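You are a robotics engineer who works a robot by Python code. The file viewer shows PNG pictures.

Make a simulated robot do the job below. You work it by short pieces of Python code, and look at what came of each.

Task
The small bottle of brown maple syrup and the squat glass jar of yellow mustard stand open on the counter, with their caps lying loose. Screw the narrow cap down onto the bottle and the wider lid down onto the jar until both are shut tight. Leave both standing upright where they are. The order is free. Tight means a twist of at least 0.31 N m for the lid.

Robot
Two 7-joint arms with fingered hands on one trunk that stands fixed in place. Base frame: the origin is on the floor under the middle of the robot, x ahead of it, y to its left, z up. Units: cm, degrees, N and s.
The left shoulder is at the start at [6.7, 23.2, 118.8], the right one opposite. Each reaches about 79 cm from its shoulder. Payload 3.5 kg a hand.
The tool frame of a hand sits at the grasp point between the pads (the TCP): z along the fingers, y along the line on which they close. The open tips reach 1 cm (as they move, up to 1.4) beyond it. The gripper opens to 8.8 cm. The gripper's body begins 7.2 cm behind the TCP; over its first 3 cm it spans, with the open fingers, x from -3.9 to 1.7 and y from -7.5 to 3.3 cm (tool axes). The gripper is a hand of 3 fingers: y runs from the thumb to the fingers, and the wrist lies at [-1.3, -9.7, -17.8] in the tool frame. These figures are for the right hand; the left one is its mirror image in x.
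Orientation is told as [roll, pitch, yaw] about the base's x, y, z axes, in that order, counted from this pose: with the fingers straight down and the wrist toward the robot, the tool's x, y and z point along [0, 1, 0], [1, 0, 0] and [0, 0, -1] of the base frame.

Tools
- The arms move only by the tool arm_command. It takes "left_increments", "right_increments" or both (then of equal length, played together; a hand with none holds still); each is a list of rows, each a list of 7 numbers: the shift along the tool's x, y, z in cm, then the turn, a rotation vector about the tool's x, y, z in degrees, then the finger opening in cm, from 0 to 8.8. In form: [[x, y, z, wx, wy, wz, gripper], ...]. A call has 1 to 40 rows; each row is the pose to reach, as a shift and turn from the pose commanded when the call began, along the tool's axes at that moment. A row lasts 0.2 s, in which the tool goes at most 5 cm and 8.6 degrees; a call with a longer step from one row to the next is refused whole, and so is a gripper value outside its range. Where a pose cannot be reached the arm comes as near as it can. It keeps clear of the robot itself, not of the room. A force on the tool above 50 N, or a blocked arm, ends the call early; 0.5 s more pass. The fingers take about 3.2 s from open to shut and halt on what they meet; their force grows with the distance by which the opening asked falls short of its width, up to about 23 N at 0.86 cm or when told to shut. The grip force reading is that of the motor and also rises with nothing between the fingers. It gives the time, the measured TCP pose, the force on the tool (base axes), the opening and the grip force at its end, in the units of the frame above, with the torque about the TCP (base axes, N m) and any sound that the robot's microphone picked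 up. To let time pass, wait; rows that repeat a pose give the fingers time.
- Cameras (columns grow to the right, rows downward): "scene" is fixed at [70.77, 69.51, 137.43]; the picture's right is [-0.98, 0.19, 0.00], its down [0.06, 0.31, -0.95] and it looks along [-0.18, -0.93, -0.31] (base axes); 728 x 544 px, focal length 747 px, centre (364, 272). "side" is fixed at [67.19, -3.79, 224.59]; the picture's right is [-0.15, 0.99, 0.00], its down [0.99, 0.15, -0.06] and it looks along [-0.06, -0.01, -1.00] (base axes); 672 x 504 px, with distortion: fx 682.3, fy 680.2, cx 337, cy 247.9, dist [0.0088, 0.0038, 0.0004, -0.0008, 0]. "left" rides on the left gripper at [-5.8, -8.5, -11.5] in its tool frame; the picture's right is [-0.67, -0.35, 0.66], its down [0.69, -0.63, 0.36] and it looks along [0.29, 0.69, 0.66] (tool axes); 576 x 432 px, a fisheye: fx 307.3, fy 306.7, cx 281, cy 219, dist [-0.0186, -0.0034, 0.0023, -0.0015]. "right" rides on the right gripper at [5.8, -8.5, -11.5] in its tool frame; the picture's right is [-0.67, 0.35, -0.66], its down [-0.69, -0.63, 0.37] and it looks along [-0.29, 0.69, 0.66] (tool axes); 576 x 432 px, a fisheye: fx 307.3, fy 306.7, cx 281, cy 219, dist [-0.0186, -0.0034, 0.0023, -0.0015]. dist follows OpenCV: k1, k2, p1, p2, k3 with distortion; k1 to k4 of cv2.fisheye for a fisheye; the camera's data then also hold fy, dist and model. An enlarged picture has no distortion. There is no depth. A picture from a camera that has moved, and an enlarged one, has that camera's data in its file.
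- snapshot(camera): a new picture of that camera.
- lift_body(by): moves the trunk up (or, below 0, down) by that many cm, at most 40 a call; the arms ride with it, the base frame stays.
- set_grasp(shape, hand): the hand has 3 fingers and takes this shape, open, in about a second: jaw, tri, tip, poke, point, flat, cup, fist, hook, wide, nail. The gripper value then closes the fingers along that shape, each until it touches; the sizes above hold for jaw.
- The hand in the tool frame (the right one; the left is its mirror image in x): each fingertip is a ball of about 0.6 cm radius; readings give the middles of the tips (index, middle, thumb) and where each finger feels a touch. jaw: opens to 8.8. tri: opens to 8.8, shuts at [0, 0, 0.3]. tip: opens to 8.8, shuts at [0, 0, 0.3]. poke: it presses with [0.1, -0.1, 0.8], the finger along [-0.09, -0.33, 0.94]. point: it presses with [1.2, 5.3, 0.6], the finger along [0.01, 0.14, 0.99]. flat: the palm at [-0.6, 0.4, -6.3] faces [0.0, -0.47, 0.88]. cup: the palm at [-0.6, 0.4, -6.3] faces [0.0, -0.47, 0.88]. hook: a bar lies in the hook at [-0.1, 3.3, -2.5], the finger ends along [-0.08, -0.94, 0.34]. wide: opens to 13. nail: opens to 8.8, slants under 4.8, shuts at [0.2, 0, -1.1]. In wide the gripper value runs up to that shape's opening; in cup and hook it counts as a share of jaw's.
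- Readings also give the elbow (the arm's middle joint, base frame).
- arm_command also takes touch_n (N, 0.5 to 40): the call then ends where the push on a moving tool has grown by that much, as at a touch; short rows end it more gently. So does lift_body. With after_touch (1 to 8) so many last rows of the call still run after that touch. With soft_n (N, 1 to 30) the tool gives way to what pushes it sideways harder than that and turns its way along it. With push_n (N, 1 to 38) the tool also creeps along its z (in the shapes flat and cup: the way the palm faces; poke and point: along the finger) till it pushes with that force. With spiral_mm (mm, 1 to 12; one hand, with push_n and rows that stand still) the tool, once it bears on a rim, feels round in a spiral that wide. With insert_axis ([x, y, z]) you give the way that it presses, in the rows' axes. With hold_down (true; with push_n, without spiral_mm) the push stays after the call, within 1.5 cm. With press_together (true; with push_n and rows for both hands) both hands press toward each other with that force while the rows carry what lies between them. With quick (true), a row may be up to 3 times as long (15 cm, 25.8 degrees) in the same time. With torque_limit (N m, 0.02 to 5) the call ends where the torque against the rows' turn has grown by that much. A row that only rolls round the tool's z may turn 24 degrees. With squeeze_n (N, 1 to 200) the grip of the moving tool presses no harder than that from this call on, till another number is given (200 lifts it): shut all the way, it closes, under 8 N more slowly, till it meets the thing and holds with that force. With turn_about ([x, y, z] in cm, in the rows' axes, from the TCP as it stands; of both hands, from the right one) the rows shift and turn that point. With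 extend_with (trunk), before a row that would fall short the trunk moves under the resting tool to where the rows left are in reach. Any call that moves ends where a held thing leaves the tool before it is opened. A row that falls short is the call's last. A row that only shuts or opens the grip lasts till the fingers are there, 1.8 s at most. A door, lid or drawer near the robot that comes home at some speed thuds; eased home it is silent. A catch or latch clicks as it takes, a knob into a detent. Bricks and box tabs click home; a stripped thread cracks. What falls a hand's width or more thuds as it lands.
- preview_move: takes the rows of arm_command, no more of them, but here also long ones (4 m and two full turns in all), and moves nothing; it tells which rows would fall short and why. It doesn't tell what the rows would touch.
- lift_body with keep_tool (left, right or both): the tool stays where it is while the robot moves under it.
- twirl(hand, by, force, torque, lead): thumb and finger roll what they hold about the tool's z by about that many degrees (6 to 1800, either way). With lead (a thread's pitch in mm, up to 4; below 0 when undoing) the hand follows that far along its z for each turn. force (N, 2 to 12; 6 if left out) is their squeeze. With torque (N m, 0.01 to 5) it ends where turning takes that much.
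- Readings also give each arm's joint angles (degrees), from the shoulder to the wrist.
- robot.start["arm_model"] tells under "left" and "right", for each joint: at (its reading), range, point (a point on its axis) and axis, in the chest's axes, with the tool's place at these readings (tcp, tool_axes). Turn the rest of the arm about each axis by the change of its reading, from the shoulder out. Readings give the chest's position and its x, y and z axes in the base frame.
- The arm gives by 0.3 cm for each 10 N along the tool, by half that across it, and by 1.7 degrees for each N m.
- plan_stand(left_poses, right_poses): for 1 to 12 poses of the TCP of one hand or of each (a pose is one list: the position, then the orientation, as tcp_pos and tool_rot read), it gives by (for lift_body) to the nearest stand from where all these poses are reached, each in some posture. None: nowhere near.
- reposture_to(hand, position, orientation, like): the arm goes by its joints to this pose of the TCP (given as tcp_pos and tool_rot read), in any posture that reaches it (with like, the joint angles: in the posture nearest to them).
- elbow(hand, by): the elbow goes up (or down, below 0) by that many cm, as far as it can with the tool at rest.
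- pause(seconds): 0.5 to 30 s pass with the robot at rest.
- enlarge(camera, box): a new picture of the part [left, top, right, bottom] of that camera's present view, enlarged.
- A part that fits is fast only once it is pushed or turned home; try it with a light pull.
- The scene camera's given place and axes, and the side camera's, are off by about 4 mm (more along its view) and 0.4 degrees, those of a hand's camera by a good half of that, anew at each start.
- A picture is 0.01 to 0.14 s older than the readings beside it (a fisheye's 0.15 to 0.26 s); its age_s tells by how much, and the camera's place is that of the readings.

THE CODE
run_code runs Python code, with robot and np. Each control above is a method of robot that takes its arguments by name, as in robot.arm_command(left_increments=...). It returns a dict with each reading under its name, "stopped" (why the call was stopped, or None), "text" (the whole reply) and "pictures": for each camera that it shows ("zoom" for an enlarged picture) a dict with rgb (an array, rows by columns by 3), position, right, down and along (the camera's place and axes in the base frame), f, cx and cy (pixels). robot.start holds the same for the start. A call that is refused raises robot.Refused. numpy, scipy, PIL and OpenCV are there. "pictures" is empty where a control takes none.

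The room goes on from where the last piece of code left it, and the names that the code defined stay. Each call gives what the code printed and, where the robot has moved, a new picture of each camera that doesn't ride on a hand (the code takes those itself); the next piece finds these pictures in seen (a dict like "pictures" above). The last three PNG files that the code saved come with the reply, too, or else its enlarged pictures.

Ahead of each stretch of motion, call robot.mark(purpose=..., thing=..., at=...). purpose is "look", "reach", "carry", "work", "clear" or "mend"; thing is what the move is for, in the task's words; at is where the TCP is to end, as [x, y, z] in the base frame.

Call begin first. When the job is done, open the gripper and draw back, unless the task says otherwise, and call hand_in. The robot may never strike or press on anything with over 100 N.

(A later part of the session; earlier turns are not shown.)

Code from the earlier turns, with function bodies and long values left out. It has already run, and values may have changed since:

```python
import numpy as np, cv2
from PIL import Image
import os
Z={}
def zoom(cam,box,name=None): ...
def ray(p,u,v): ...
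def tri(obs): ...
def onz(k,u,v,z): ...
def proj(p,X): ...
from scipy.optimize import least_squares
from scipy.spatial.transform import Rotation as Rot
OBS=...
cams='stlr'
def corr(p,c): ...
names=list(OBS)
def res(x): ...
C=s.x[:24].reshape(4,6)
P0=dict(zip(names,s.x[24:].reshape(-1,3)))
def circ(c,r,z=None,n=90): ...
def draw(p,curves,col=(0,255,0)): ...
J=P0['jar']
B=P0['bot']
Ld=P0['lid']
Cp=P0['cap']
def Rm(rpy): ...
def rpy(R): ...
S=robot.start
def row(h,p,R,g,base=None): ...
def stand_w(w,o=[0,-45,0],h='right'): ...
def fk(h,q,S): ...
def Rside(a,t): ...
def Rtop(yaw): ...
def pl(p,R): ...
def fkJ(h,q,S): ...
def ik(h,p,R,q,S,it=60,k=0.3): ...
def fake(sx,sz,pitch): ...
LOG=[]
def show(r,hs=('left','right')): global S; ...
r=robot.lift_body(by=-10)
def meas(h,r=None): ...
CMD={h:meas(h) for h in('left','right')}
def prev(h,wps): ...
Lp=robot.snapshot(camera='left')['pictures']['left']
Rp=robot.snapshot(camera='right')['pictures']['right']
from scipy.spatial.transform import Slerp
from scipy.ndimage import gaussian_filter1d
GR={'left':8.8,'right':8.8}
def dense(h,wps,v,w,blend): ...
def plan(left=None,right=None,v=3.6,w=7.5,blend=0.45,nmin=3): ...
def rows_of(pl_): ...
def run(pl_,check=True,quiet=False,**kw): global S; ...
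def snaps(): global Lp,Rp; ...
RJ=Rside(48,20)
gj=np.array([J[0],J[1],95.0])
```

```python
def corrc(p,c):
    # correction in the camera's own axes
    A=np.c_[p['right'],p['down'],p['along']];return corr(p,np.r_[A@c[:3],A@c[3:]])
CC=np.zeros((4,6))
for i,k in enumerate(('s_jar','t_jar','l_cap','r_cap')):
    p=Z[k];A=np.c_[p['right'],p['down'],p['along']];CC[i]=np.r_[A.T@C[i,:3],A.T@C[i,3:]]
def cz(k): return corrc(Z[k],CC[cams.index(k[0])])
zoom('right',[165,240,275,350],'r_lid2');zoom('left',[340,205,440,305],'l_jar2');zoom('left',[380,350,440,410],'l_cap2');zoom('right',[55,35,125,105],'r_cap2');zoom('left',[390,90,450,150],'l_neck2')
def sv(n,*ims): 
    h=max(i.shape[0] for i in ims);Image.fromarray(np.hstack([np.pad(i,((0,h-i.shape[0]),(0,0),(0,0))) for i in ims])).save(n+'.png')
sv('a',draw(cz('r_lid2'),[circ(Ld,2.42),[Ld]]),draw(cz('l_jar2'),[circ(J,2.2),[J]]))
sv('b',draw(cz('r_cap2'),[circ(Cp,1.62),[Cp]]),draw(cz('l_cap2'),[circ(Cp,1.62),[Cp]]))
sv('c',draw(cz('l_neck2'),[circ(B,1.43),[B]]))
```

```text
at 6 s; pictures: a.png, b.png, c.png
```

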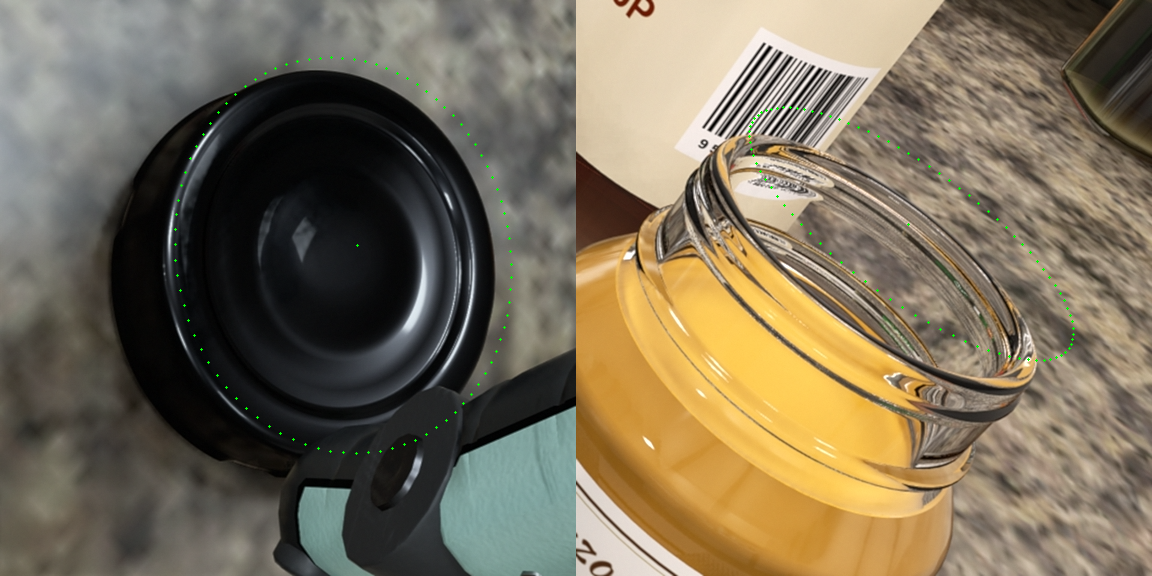

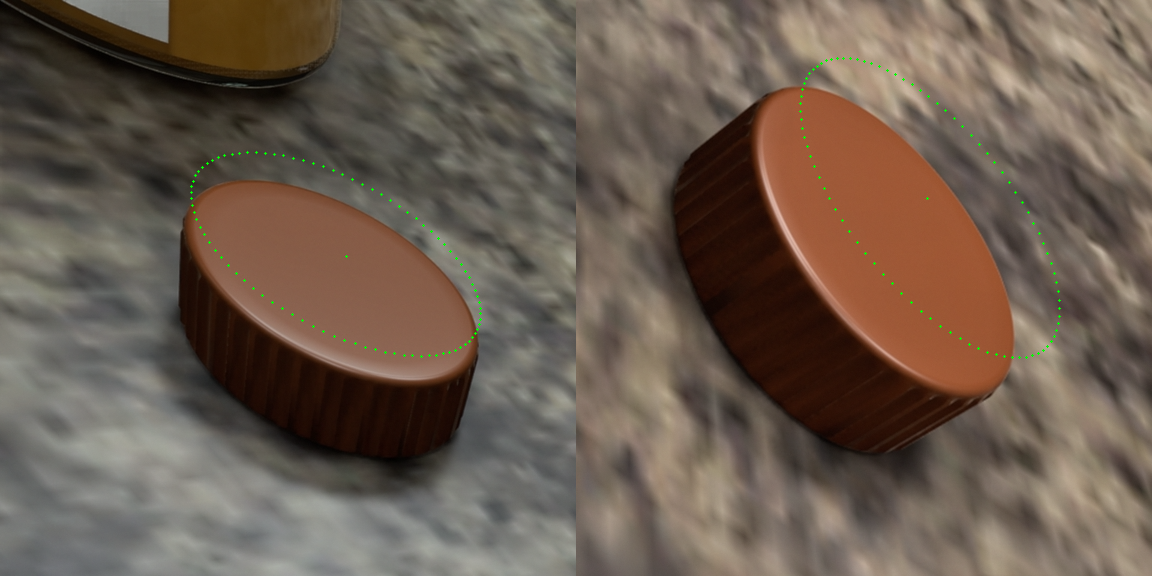

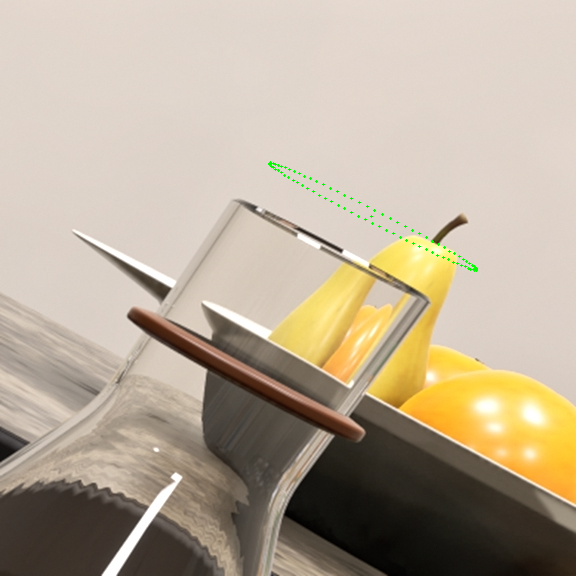

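```python
EDG={'lid':[('r_lid2',[(320,71),(400,92),(465,165),(494,280),(480,365),(165,255),(180,335),(225,402),(190,150),(250,89)])],
'jar':[('l_jar2',[(u-576,v) for u,v in[(750,136),(716,165),(740,222),(800,285),(900,352),(990,390),(1030,378),(1025,320),(960,238),(850,168)]])],
'cap':[('r_cap2',[(250,180),(187,222),(330,196),(420,250),(478,335),(460,374),(400,388),(300,360),(215,292)]),
       ('l_cap2',[(u-576,v) for u,v in[(795,87),(752,135),(870,115),(960,200),(1014,330),(995,388),(955,398),(870,355),(785,255)]])],
'bot':[]}
OBS['bot'].append(('l_neck2',332,250))
RAD={'jar':2.24,'bot':1.43,'lid':2.42,'cap':1.63}
def edist(p,c,r,pts):
    q=proj(p,circ(c,r,n=181));a=q[:-1];d=q[1:]-a;out=[]
    for x in np.array(pts,float):
        t=np.clip(((x-a)*d).sum(1)/(d*d).sum(1),0,1);e=x-a-d*t[:,None];i=np.argmin((e*e).sum(1))
        out.append(np.linalg.norm(e[i])*np.sign(d[i,0]*e[i,1]-d[i,1]*e[i,0]))
    return np.array(out)*np.dot(c-p['position'],p['along'])/p['f']
def BA():
    keys=sorted({k for o in list(OBS.values())+list(EDG.values()) for k,*_ in o})
    poses=sorted({(k[0],)+tuple(Z[k]['position']) for k in keys if k[0] in 'lr'})
    def res(x):
        C_=x[:24].reshape(4,6);P=x[24:40].reshape(4,4);N=x[40:].reshape(-1,6);r=[];cam={}
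        for k in keys:
            c=C_[cams.index(k[0])]
            if k[0] in 'lr': c=c+N[poses.index((k[0],)+tuple(Z[k]['position']))]
            cam[k]=corrc(Z[k],c)
        for i,n in enumerate(names):
            for k,u,v in OBS[n]:
                p=cam[k];d=np.dot(P[i,:3]-p['position'],p['along']);r+=list((proj(p,P[i,:3])[0]-[u,v])/p['f']*d/0.04)
            for k,pts in EDG[n]: r+=list(edist(cam[k],P[i,:3],P[i,3],pts)/0.05)
            r.append((P[i,3]-RAD[n])/0.03)
        s=np.array([[.25,.25,.5,.3,.3,.3]]*2+[[.15,.15,.3,.18,.18,.18]]*2)
        return np.r_[r,(C_/s).ravel(),(N/np.array([.04]*3+[.08]*3)).ravel()]
    x0=np.r_[np.zeros(24),np.ravel([np.r_[P0[n],RAD[n]] for n in names]),np.zeros(6*len(poses))]
    s=least_squares(res,x0);cov=np.linalg.inv(s.jac.T@s.jac)
    print(s.cost,s.x[:24].reshape(4,6).round(2),s.x[24:40].reshape(4,4).round(2),np.sqrt(np.diag(cov))[24:40].reshape(4,4).round(2),sep='\n')
    return s.x[:24].reshape(4,6),s.x[24:40].reshape(4,4)
CC,PP=BA();J,B,Ld,Cp=PP[:,:3]
zc=Ld[2]-1.15
sv('a',draw(cz('r_lid2'),[circ(Ld,2.42),circ(Ld,2.48,zc)]),draw(cz('l_jar2'),[circ(J,2.24),[J]]))
sv('b',draw(cz('r_cap2'),[circ(Cp,1.62),circ(Cp,1.66,zc)]),draw(cz('l_cap2'),[circ(Cp,1.62),circ(Cp,1.66,zc)]))
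print(zc)
```

```text
20.28545625673212
[[ 0.15  0.04 -0.37 -0.15  0.16 -0.28]
 [-0.03 -0.02 -0.06 -0.05  0.04  0.08]
 [ 0.11  0.02  0.1   0.06  0.18 -0.  ]
 [-0.04  0.13  0.46 -0.24 -0.05 -0.09]]
[[ 63.77   2.64  99.51   2.21]
 [ 77.2    3.43 107.8    1.43]
 [ 60.06 -23.    92.13   2.42]
 [ 62.08  -4.96  92.42   1.68]]
[[0.15 0.08 0.11 0.02]
 [0.15 0.08 0.11 0.03]
 [0.17 0.1  0.15 0.02]
 [0.15 0.09 0.12 0.01]]
90.97608746062771
at 6 s; pictures: a.png, b.png
```

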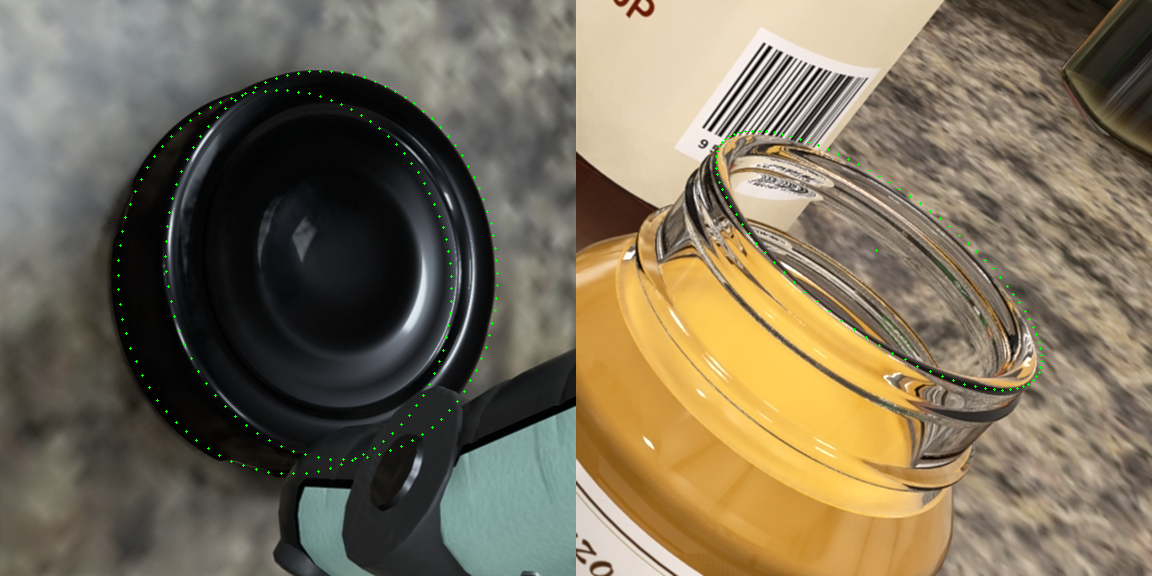

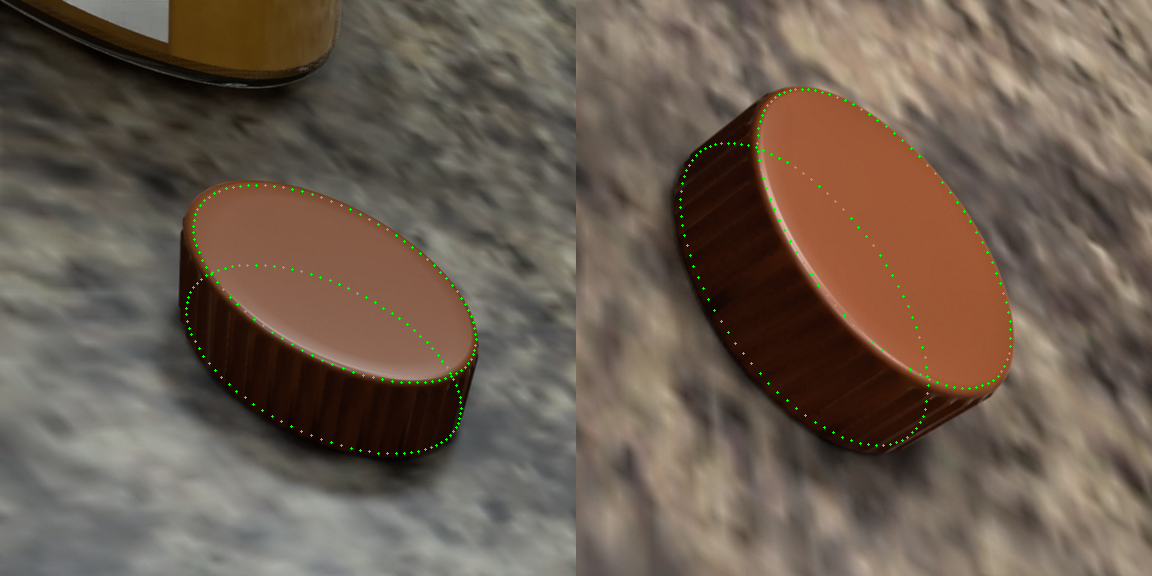

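```python
CMD['right']=(meas('right')[0],CMD['right'][1]);CMD['left']=(meas('left')[0],CMD['left'][1])
gj=np.array([J[0],J[1],94.4])+RJ[:,2]*0.1
pl_=np.array([Ld[0],Ld[1],92.6])+Rtop(10)[:,0]*0.1
run(plan(left=[(gj,RJ,8.0)],right=[(pl_,Rtop(10),6.3)],v=1.6))
print(gj,pl_)
snaps()
```

```text
t 7.6 stopped: None
  left [63.79, 2.74, 94.35] [-70.0, 0.0, 42.0] F [0.5, 0.3, -0.8] T [0.01, 0.05, -0.02] w 8.02 g 0.1 q [55.9, 25.8, -33.3, 111.1, 19.6, -85.4, 150.3] tips [[-0.44, 4.47, 0.45], [0.96, 4.58, 0.21], [0.01, -4.71, 0.2]]
  right [59.98, -22.98, 92.6] [-0.1, -0.2, 9.9] F [-0.4, 0.5, -0.2] T [-0.02, 0.01, -0.02] w 6.19 g 0.1 q [95.9, 77.4, -73.7, 107.3, -127.9, 71.0, -150.1] tips [[0.5, 3.77, 0.21], [-0.86, 3.82, 0.32], [0.05, -3.93, 0.16]]
   left joints allow a turn about the tool's z of : [80.0, -60.0]
   right joints allow a turn about the tool's z of : [330.0, -10.0]
[63.83754194  2.56711201 94.36579799] [ 60.04489668 -22.89972348  92.6       ]
at 8 s; pictures: scene, side, hands.png
```

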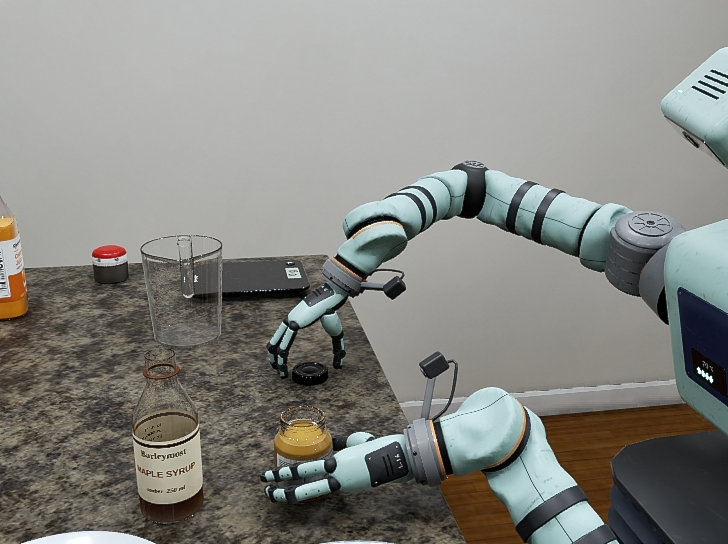

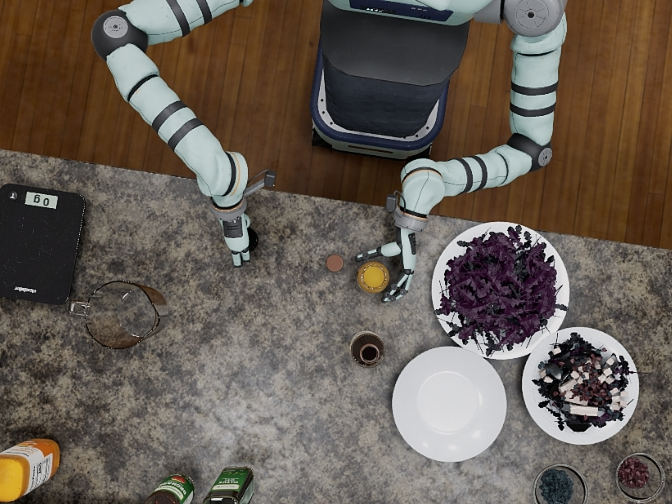

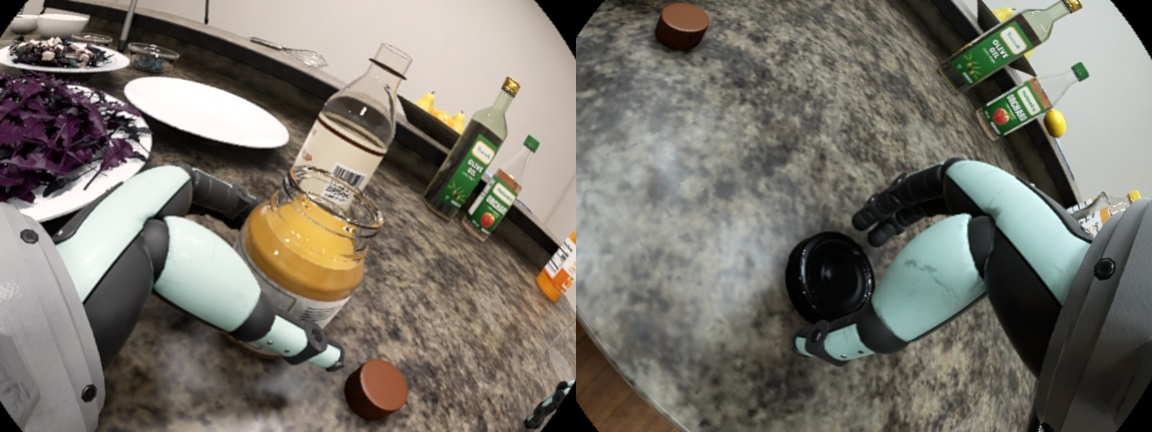

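```python
def tips(h,r=None):
    r=r or S;p,R=meas(h,r);return np.array(r[h+'_fingertips'])@R.T+p
def ball(p,c,r=0.6):
    t=np.linspace(0,2*np.pi,24);return c+r*(np.outer(np.cos(t),p['right'])+np.outer(np.sin(t),p['down']))
zoom('side',[335,238,425,306],'t_x');zoom('scene',[260,325,360,400],'s_x')
sv('a',draw(cz('t_x'),[ball(Z['t_x'],c) for c in tips('left')]+[circ(J,2.95,94.4)]),draw(cz('s_x'),[ball(Z['s_x'],c) for c in tips('right')]))
```

```text
at 8 s; pictures: t_x.png, s_x.png, a.png
```

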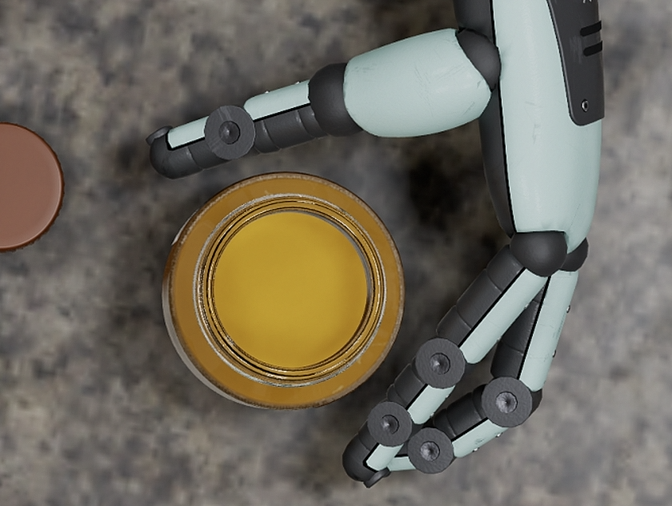

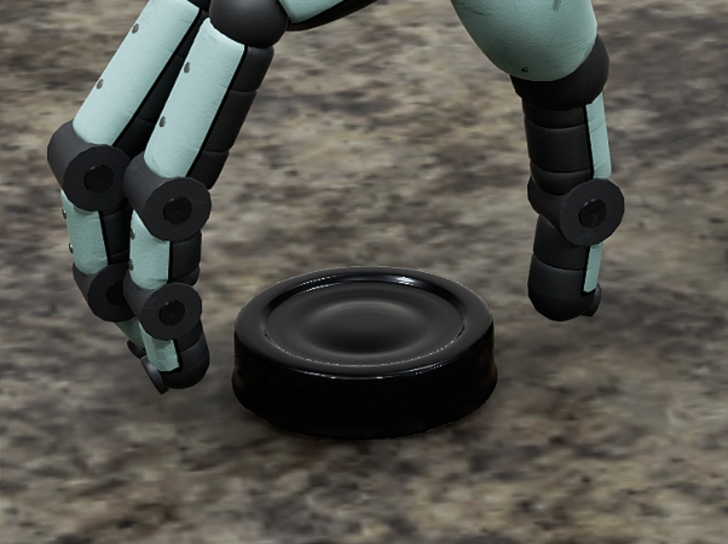

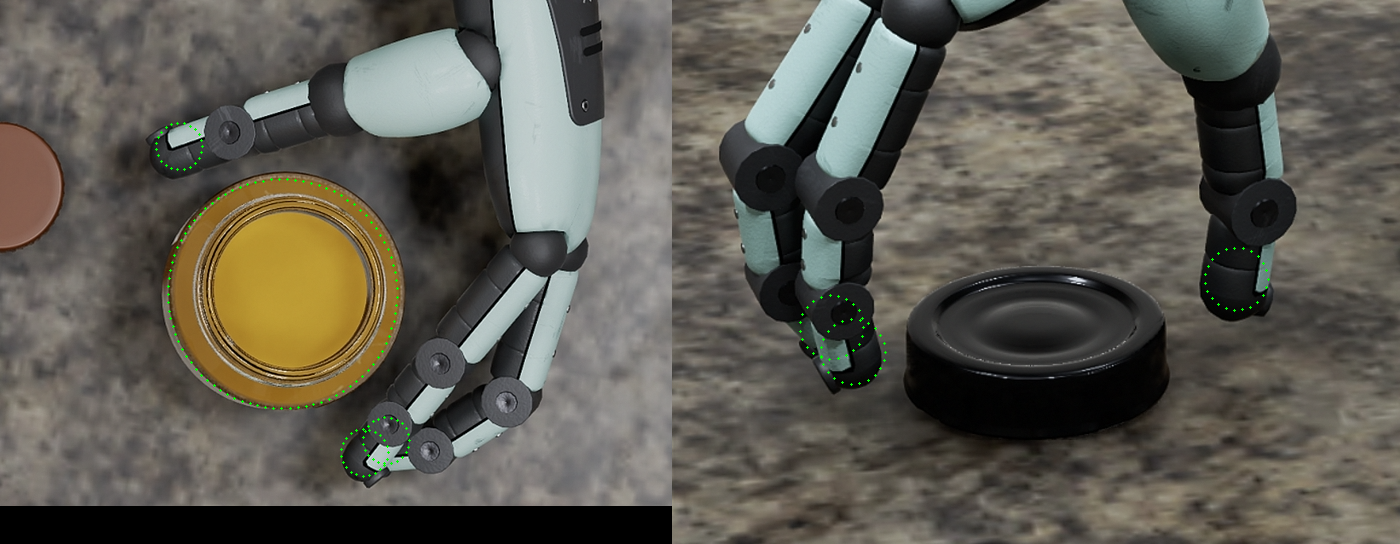

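```python
CMD['right']=(meas('right')[0],CMD['right'][1]);CMD['left']=(meas('left')[0],CMD['left'][1])
pl_[2]=91.95
r=run(plan(right=[(pl_,Rtop(10),6.3)],v=0.3),touch_n=2.5)
if not r['stopped']:
    r=run({'left':[(gj,RJ,7.4),(gj,RJ,0)],'right':[(pl_,Rtop(10),5.8),(pl_,Rtop(10),0)]})
print(r['text'])
snaps();zoom('side',[335,238,425,306],'t_x');zoom('scene',[260,325,360,400],'s_x')
```

```text
t 8.6 stopped: None
  left [63.87, 2.71, 94.38] [-70.0, 0.0, 42.0] F [-0.6, 0.4, -0.6] T [-0.01, -0.02, 0.0] w 8.02 g 0.1 q [55.8, 25.9, -33.3, 111.0, 19.5, -85.2, 150.3] tips [[-0.44, 4.47, 0.45], [0.96, 4.58, 0.21], [0.01, -4.71, 0.2]]
  right [60.02, -22.82, 91.93] [-0.1, -0.2, 9.9] F [-0.3, 0.4, 0.5] T [0.03, -0.07, 0.0] w 6.19 g 0.0 q [95.2, 77.0, -73.9, 107.3, -128.6, 70.3, -149.5] tips [[0.5, 3.77, 0.21], [-0.9, 3.66, 0.28], [0.05, -3.93, 0.16]]
   right_touch : [None, [-0.73, 3.75, 1.03], None]
   right joints allow a turn about the tool's z of : [330.0, -10.0]
t 10.7 stopped: None
  left [64.05, 2.35, 94.23] [-70.0, -0.1, 42.0] F [0.8, -0.4, 0.4] T [0.04, -0.02, 0.0] w 5.54 g 22.9 q [56.1, 25.5, -33.5, 110.6, 19.2, -85.1, 150.3] tips [[-0.6, 3.32, 0.53], [0.94, 3.31, 0.31], [0.02, -3.03, 0.32]]
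  right [60.04, -22.86, 91.95] [-0.1, -0.2, 9.9] F [0.0, 1.3, 1.4] T [-0.01, -0.01, -0.02] w 4.11 g 19.6 q [95.2, 77.1, -73.9, 107.2, -128.5, 70.4, -149.6] tips [[0.51, 2.8, 0.28], [-0.93, 2.91, 0.31], [-0.05, -2.74, 0.34]]
   left_touch : [[-0.58, 3.13, -0.97], [0.88, 3.01, 0.31], [-0.01, -2.78, -0.03]]
   right_touch : [[0.44, 2.57, 0.46], [-0.96, 2.48, 0.32], [0.03, -2.37, 0.3]]
   left joints allow a turn about the tool's z of : [80.0, -60.0]
   right joints allow a turn about the tool's z of : [330.0, -10.0]
time_s: 10.7
left_tcp_pos: [64.05, 2.35, 94.23]
left_tool_rot: [-70.0, -0.1, 42.0]
left_ft_force: [0.8, -0.4, 0.4]
left_ft_torque: [0.04, -0.02, 0.0]
left_gripper_width: 5.54
left_grip_force: 22.9
left_shape: jaw
left_fingertips: [[-0.6, 3.32, 0.53], [0.94, 3.31, 0.31], [0.02, -3.03, 0.32]]
left_touch: [[-0.58, 3.13, -0.97], [0.88, 3.01, 0.31], [-0.01, -2.78, -0.03]]
left_joint angles: [56.1, 25.5, -33.5, 110.6, 19.2, -85.1, 150.3]
left_elbow: [32.21, 30.91, 85.95]
right_tcp_pos: [60.04, -22.86, 91.95]
right_tool_rot: [-0.1, -0.2, 9.9]
right_ft_force: [0.0, 1.3, 1.4]
right_ft_torque: [-0.01, -0.01, -0.02]
right_gripper_width: 4.11
right_grip_force: 19.6
right_shape: jaw
right_fingertips: [[0.51, 2.8, 0.28], [-0.93, 2.91, 0.31], [-0.05, -2.74, 0.34]]
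right_touch: [[0.44, 2.57, 0.46], [-0.96, 2.48, 0.32], [0.03, -2.37, 0.3]]
right_joint angles: [95.2, 77.1, -73.9, 107.2, -128.5, 70.4, -149.6]
right_elbow: [30.37, -46.2, 111.59]
left joints allow a turn about the tool's z of: [80.0, -60.0]
right joints allow a turn about the tool's z of: [330.0, -10.0]
trunk travel left (down, up): [-14.3, 31.1]
chest position: [5.04, -0.08, 105.99]
chest axes: [[0.9666, 0.0002, -0.2563], [0.0, 1.0, 0.0007], [0.2563, -0.0007, 0.9666]]
at 11 s; pictures: scene, side, hands.png, t_x.png, s_x.png
```

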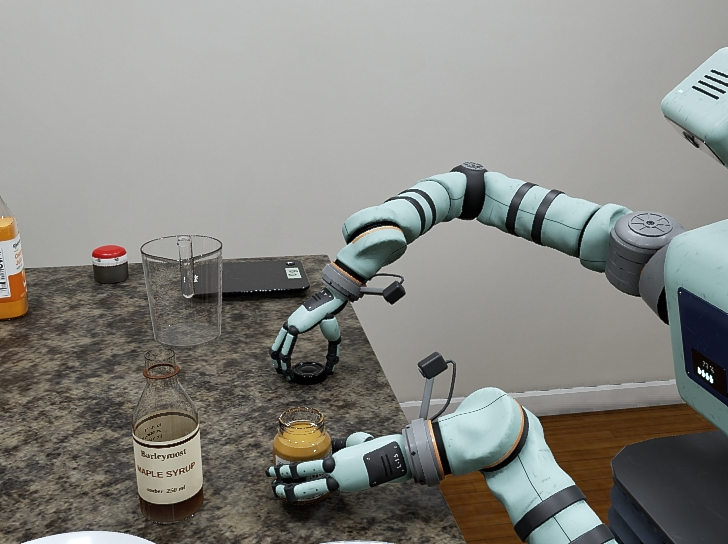

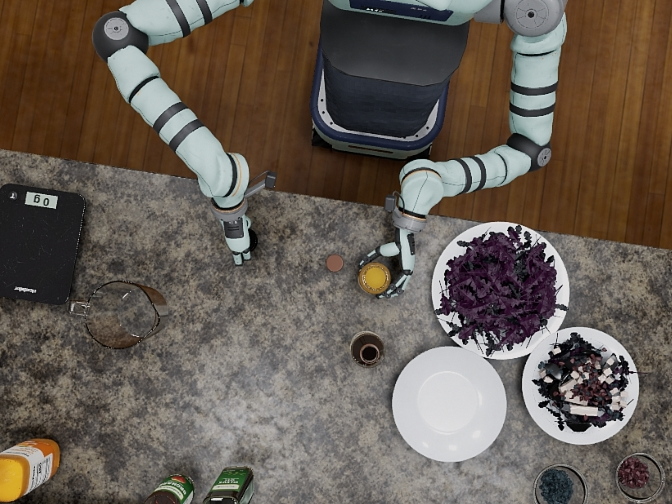

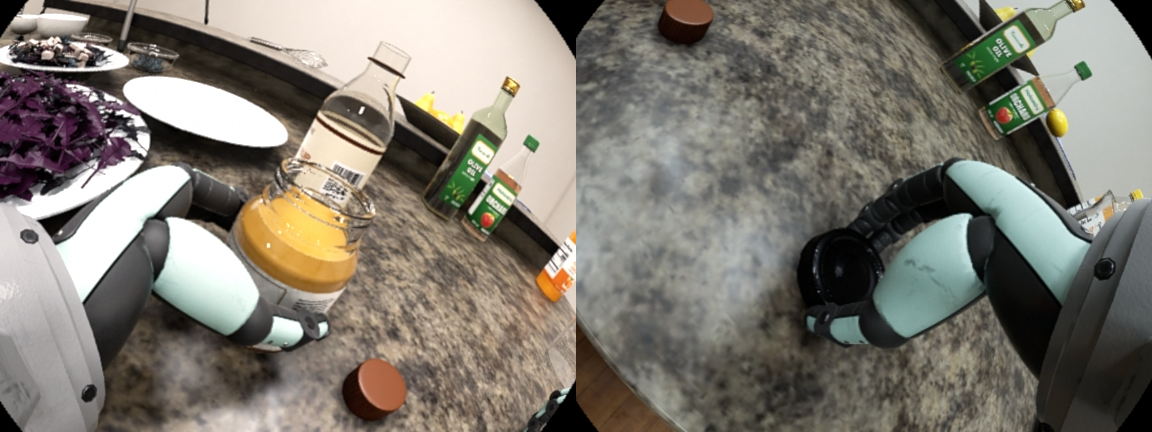

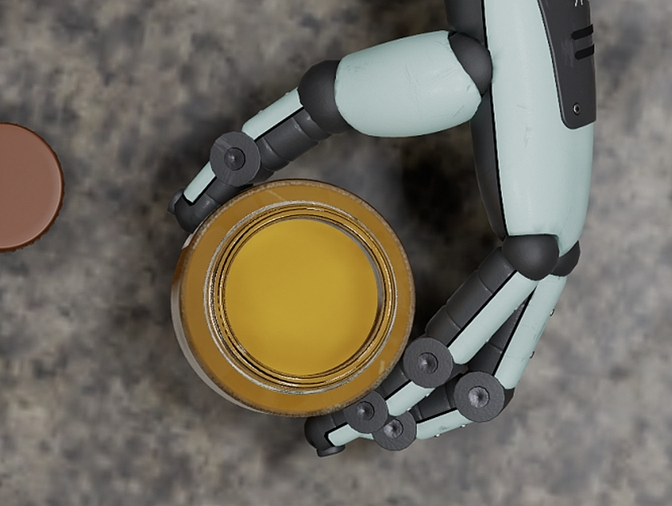

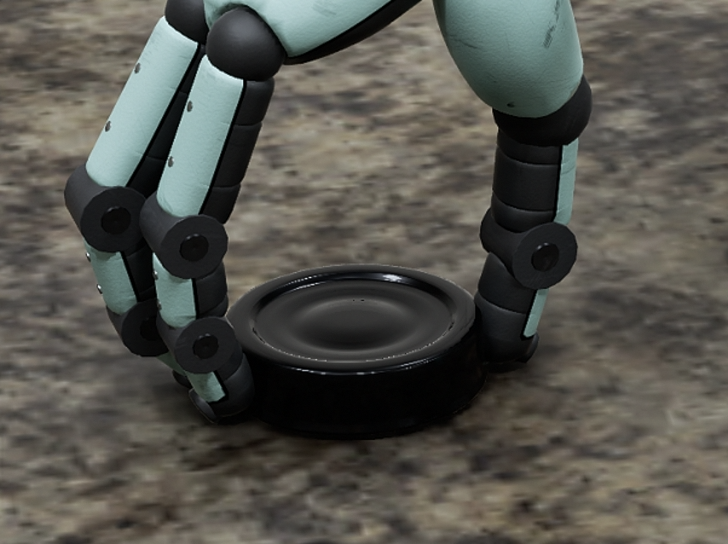

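```python
zoom('scene',[260,395,360,510],'s_jar3');zoom('left',[265,135,385,255],'l_jar3')
J2=onz(cz('t_x'),300,297,J[2]);print(J2,J)
CMD['right']=(meas('right')[0],CMD['right'][1])
robot.mark(purpose='carry',thing='wider lid',at=[float(J2[0]),float(J2[1]),99.8])
R=Rtop(28);tgt=np.array([J2[0],J2[1],101.5])-R@np.array([-0.12,0.12,0])
p=CMD['right'][0]
r=run(plan(right=[(p+[0,0.3,5],Rtop(10),0),([61.8,-12,103.5],Rtop(17),0),(tgt+[0,-0.7,2.2],R,0),(tgt,R,0)],v=3.2))
print(tgt)
snaps();zoom('scene',[260,375,350,443],'s_x');zoom('left',[265,90,425,250],'l_x');zoom('right',[165,205,325,365],'r_x')
sv('a',draw(cz('l_x'),[circ(J2,2.21)]),draw(cz('r_x'),[circ(J2,2.21)]));sv('b',draw(cz('s_x'),[circ(J2,2.21)]))
sv('c',draw(cz('s_jar3'),[circ(J2,2.21),circ(J2,2.95,91.3)]),draw(cz('l_jar3'),[circ(J2,2.21)]))
```

```text
[63.93864436  2.83224636 99.50714476] [63.77466423  2.63694478 99.50714476]
t 12.3 stopped: stopped in row 7 (right hand): the held thing left the tool; the commanded pose is now the measured one
  left [64.03, 2.54, 94.28] [-70.0, 0.0, 42.0] F [0.0, -1.6, 0.6] T [0.04, -0.03, 0.01] w 5.47 g 23.5 q [56.0, 25.5, -33.4, 110.8, 19.3, -85.4, 150.3] tips [[-0.6, 3.32, 0.53], [0.94, 3.31, 0.31], [0.02, -3.03, 0.32]]
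  right [61.38, -14.18, 101.96] [-0.2, 0.0, 15.5] F [0.4, 0.9, -0.7] T [-0.01, 0.01, -0.01] w 1.53 g 0.1 q [110.2, 65.3, -72.7, 97.0, -122.8, 82.9, -158.9] tips [[0.5, 1.21, 0.26], [-0.82, 1.58, 0.29], [0.02, -0.87, 0.12]]
   left_touch : [[-0.67, 3.08, -1.02], [0.99, 3.0, 0.35], [0.01, -2.75, -0.12]]
   right joints allow a turn about the tool's z of : [130.0, -10.0]
   stopped in row 7 (right hand) : the held thing left the tool; the commanded pose is now the measured one
[ 63.77635407   2.88186349 101.5       ]
at 13 s; pictures: scene, side, a.png, b.png, c.png
```

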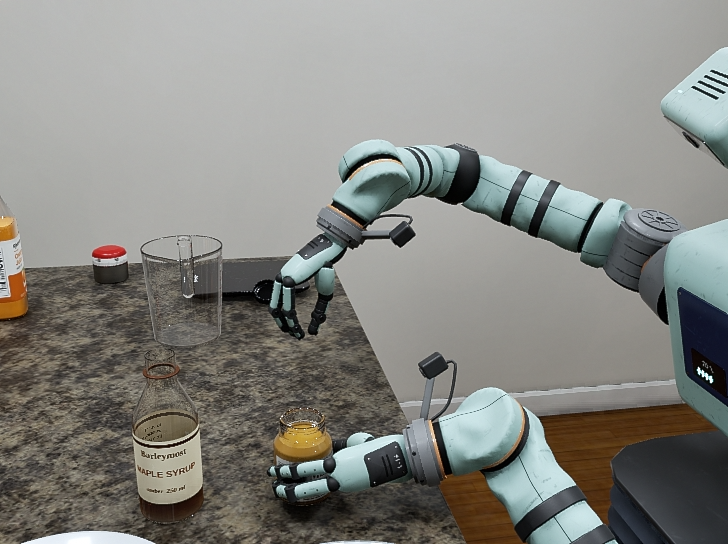

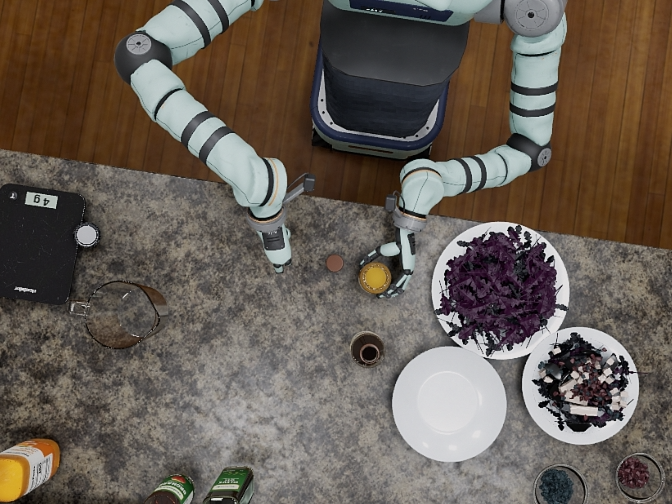

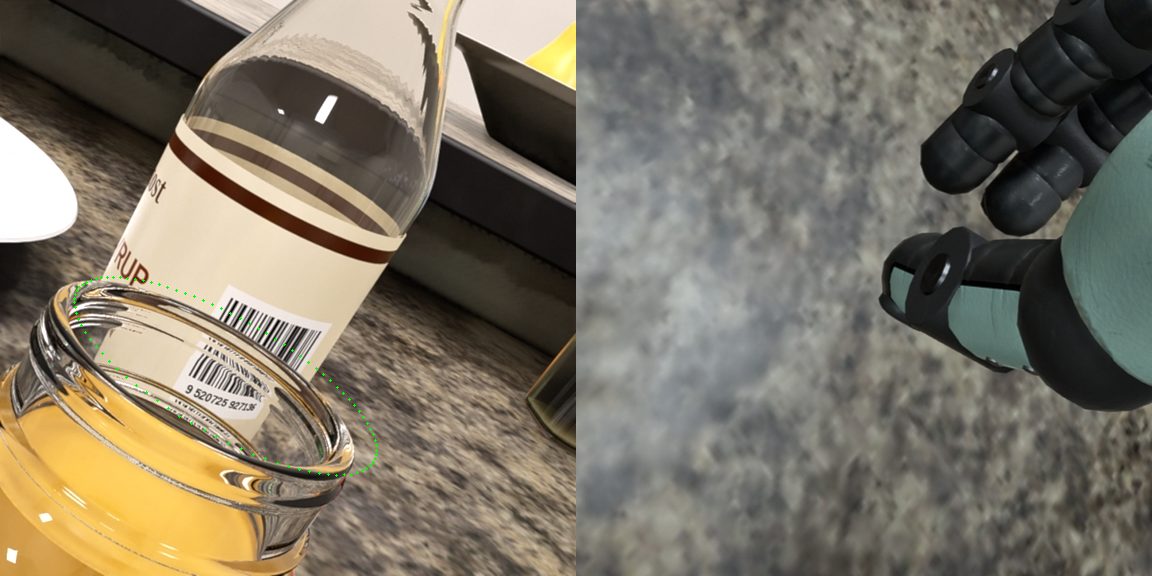

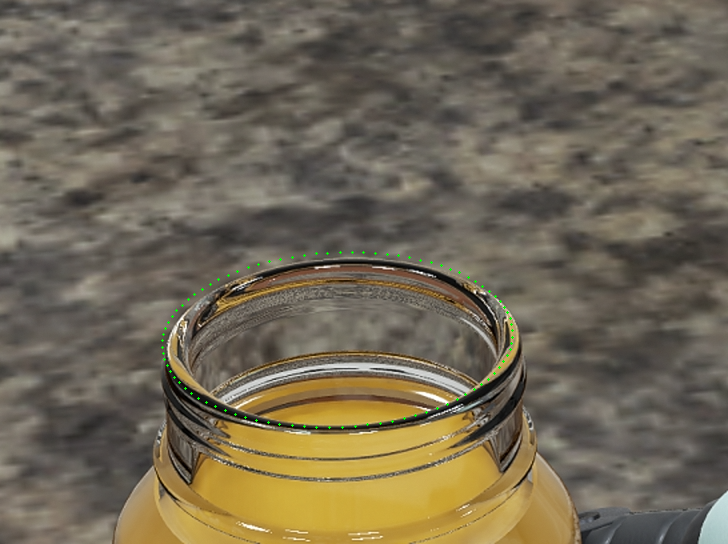

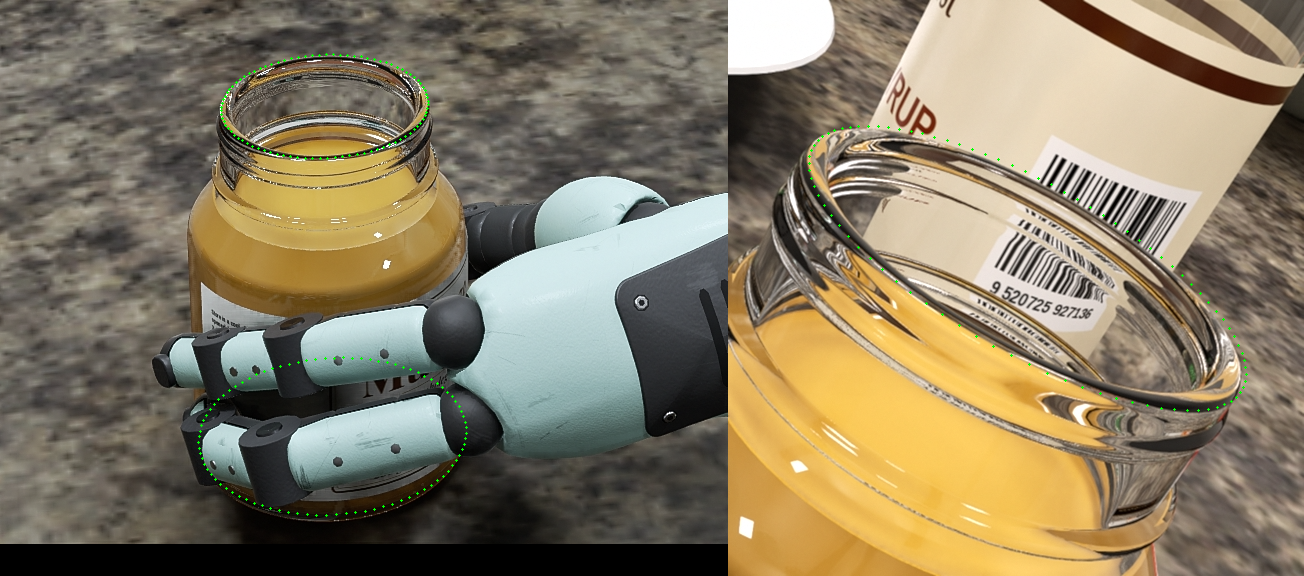

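```python
print(r['text'])
zoom('side',[42,200,132,268],'t_l2');zoom('scene',[225,258,305,318],'s_l2')
snaps()
```

```text
time_s: 12.3
left_tcp_pos: [64.03, 2.54, 94.28]
left_tool_rot: [-70.0, 0.0, 42.0]
left_ft_force: [0.0, -1.6, 0.6]
left_ft_torque: [0.04, -0.03, 0.01]
left_gripper_width: 5.47
left_grip_force: 23.5
left_shape: jaw
left_fingertips: [[-0.6, 3.32, 0.53], [0.94, 3.31, 0.31], [0.02, -3.03, 0.32]]
left_touch: [[-0.67, 3.08, -1.02], [0.99, 3.0, 0.35], [0.01, -2.75, -0.12]]
left_joint angles: [56.0, 25.5, -33.4, 110.8, 19.3, -85.4, 150.3]
left_elbow: [32.16, 30.64, 86.02]
right_tcp_pos: [61.38, -14.18, 101.96]
right_tool_rot: [-0.2, 0.0, 15.5]
right_ft_force: [0.4, 0.9, -0.7]
right_ft_torque: [-0.01, 0.01, -0.01]
right_gripper_width: 1.53
right_grip_force: 0.1
right_shape: jaw
right_fingertips: [[0.5, 1.21, 0.26], [-0.82, 1.58, 0.29], [0.02, -0.87, 0.12]]
right_joint angles: [110.2, 65.3, -72.7, 97.0, -122.8, 82.9, -158.9]
right_elbow: [34.56, -40.69, 115.85]
right joints allow a turn about the tool's z of: [130.0, -10.0]
trunk travel left (down, up): [-14.3, 31.1]
chest position: [5.18, 0.02, 105.93]
chest axes: [[0.9665, -0.0003, -0.2567], [0.0002, 1.0, -0.0003], [0.2567, 0.0003, 0.9665]]
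stopped in row 7 (right hand): the held thing left the tool; the commanded pose is now the measured one
at 13 s; pictures: t_l2.png, s_l2.png, hands.png
```

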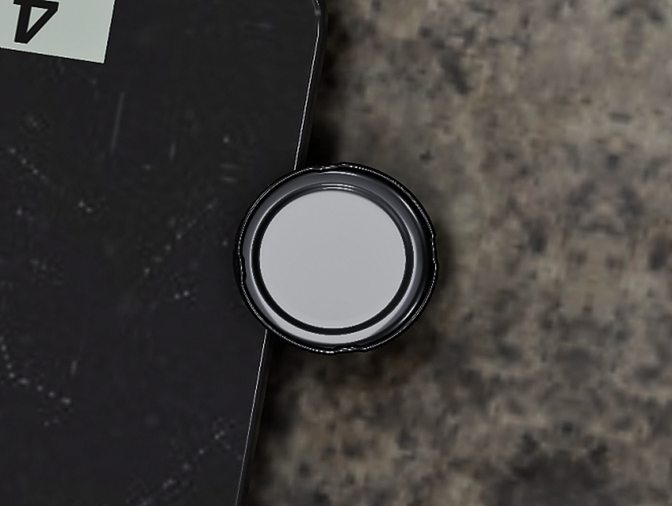

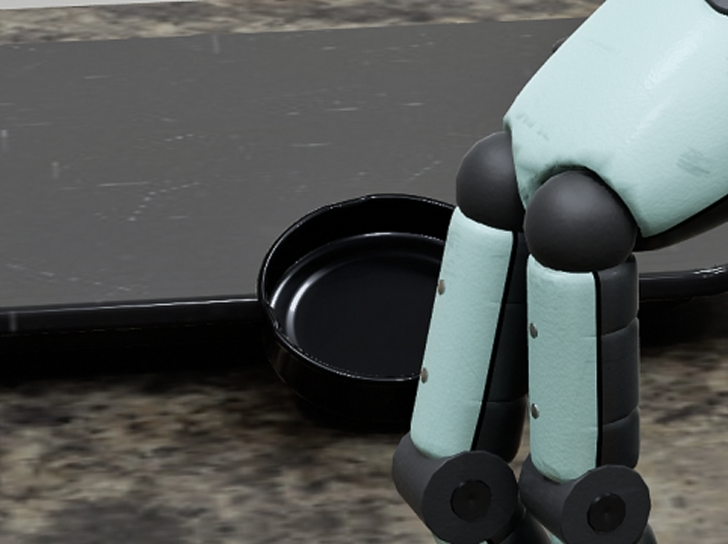

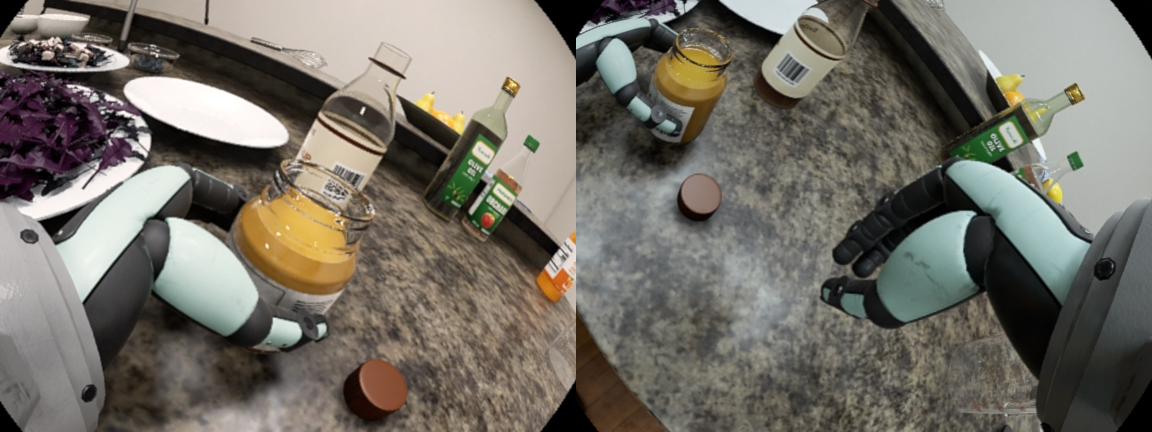

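```python
fs=sorted(os.listdir('pics'));print(fs)
```

```text
['000_left.json', '000_left.png', '000_right.json', '000_right.png', '000_scene.json', '000_scene.png', '000_side.json', '000_side.png', '001_scene.json', '001_scene.png', '001_side.json', '001_side.png', '002_zoom.json', '002_zoom.png', '003_zoom.json', '003_zoom.png', '004_left.json', '004_left.png', '005_right.json', '005_right.png', '006_zoom.json', '006_zoom.png', '007_zoom.json', '007_zoom.png', '008_zoom.json', '008_zoom.png', '009_zoom.json', '009_zoom.png', '010_zoom.json', '010_zoom.png', '011_zoom.json', '011_zoom.png', '012_zoom.json', '012_zoom.png', '013_zoom.json', '013_zoom.png', '014_zoom.json', '014_zoom.png', '015_zoom.json', '015_zoom.png', '016_zoom.json', '016_zoom.png', '017_zoom.json', '017_zoom.png', '095_scene.json', '095_scene.png', '095_side.json', '095_side.png', '151_scene.json', '151_scene.png', '151_side.json', '151_side.png', '159_scene.json', '159_scene.png', '159_side.json', '159_side.png', '361_scene.json', '361_scene.png', '361_side.json', '361_side.png', '363_zoom.json', '363_zoom.png', '364_zoom.json', '364_zoom.png', '365_zoom.json', '365_zoom.png', '366_scene.json', '366_scene.png', '366_side.json', '366_side.png', '368_scene.json', '368_scene.png', '368_side.json', '368_side.png', '373_left.json', '373_left.png', '374_right.json', '374_right.png', '375_zoom.json', '375_zoom.png', '376_scene.json', '376_scene.png', '376_side.json', '376_side.png', '379_left.json', '379_left.png', '380_right.json', '380_right.png', '381_scene.json', '381_scene.png', '381_side.json', '381_side.png', '382_zoom.json', '382_zoom.png', '383_zoom.json', '383_zoom.png', '384_zoom.json', '384_zoom.png', '385_zoom.json', '385_zoom.png', '386_zoom.json', '386_zoom.png', '389_left.json', '389_left.png',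 '390_right.json', '390_right.png', '391_scene.json', '391_scene.png', '391_side.json', '391_side.png', '392_zoom.json', '392_zoom.png', '393_zoom.json', '393_zoom.png', '398_left.json', '398_left.png', '399_right.json', '399_right.png', '400_zoom.json', '400_zoom.png', '401_zoom.json', '401_zoom.png', '402_scene.json', '402_scene.png', '402_side.json', '402_side.png', '403_zoom.json', '403_zoom.png', '404_zoom.json', '404_zoom.png', '407_left.json', '407_left.png', '408_right.json', '408_right.png', '409_zoom.json', '409_zoom.png', '410_zoom.json', '410_zoom.png', '411_zoom.json', '411_zoom.png', '412_scene.json', '412_scene.png', '412_side.json', '412_side.png', '413_zoom.json', '413_zoom.png', '414_zoom.json', '414_zoom.png', '415_left.json', '415_left.png', '416_right.json', '416_right.png']
at 13 s; pictures: none, as the robot has not moved
```

```python
import json
def load(n):
    p=json.load(open(f'pics/{n}.json'));p={k:(np.array(v) if isinstance(v,list) else v) for k,v in p.items()};p['rgb']=np.array(Image.open(f'pics/{n}.png').convert('RGB'));return p
def bright(p,g=0.55):
    q=dict(p);q['rgb']=(255*(p['rgb']/255.)**g).astype(np.uint8);return q
def crop(p,box,s):
    q=dict(p);q['rgb']=cv2.resize(p['rgb'][box[1]:box[3],box[0]:box[2]],None,fx=s,fy=s,interpolation=cv2.INTER_CUBIC)
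    q['f']=p['f']*s;q['fy']=p.get('fy',p['f'])*s;q['cx']=(p['cx']-box[0])*s;q['cy']=(p['cy']-box[1])*s;return q
cv=[circ(Ld,2.42),circ(Ld,2.48,90.95)]
sv('a',*[draw(bright(crop(corrc(load(n),CC[3]),[190,195,340,375],4)),cv) for n in('390_right','399_right')])
sv('b',*[draw(bright(corrc(load(n),CC[0])),cv) for n in('393_zoom','401_zoom')])
def circ3(c,nv,r,n=90):
    nv=np.array(nv,float)/np.linalg.norm(nv);a=np.cross(nv,[1,0,0] if abs(nv[0])<0.8 else [0,1,0]);a/=np.linalg.norm(a);b=np.cross(nv,a)
    t=np.linspace(0,2*np.pi,n);return np.array(c)+r*(np.outer(np.cos(t),a)+np.outer(np.sin(t),b))
def ed3(p,c,nv,r,pts):
    q=proj(p,circ3(c,nv,r,181));a=q[:-1];d=q[1:]-a;out=[]
    for x in np.array(pts,float):
        t=np.clip(((x-a)*d).sum(1)/(d*d).sum(1),0,1);e=x-a-d*t[:,None];i=np.argmin((e*e).sum(1))
        out.append(np.linalg.norm(e[i])*np.sign(d[i,0]*e[i,1]-d[i,1]*e[i,0]))
    return np.array(out)*np.dot(c-p['position'],p['along'])/p['f']
ob=[('t_l2',[(234,262),(335,164),(437,262),(335,353),(262,194),(408,192),(408,326),(262,323)]),('s_l2',[(258,292),(280,235),(320,207),(375,195),(450,204),(280,340),(330,370),(400,381)])]
s=least_squares(lambda x:np.concatenate([ed3(cz(k),x[:3],[x[3],x[4],1],2.54,pts) for k,pts in ob]),[64,-53,93,0,0.35])
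Lc=s.x[:3];Ln=np.r_[s.x[3:],1];Ln/=np.linalg.norm(Ln);print(Lc,Ln,np.degrees(np.arccos(Ln[2])),s.fun.round(2))
print('jug rim',onz(corrc(seen['side'],CC[1]),120,314,104),'scale edge',onz(cz('t_l2'),312,100,92.6),onz(cz('t_l2'),245,490,92.6))
```

```text
[ 63.77356052 -52.89348986  93.4232881 ] [-0.02038494  0.41464783  0.90975361] 24.528675488778937 [-0.03 -0.15 -0.08 -0.02 -0.13 -0.12 -0.03 -0.01 -0.13 -0.09 -0.02  0.    0.06 -0.06 -0.03  0.03]
jug rim [ 77.09424321 -40.89705223 104.        ] scale edge [ 59.82525757 -54.55887605  92.6       ] [ 70.15266256 -54.52028061  92.6       ]
at 13 s; pictures: a.png, b.png
```

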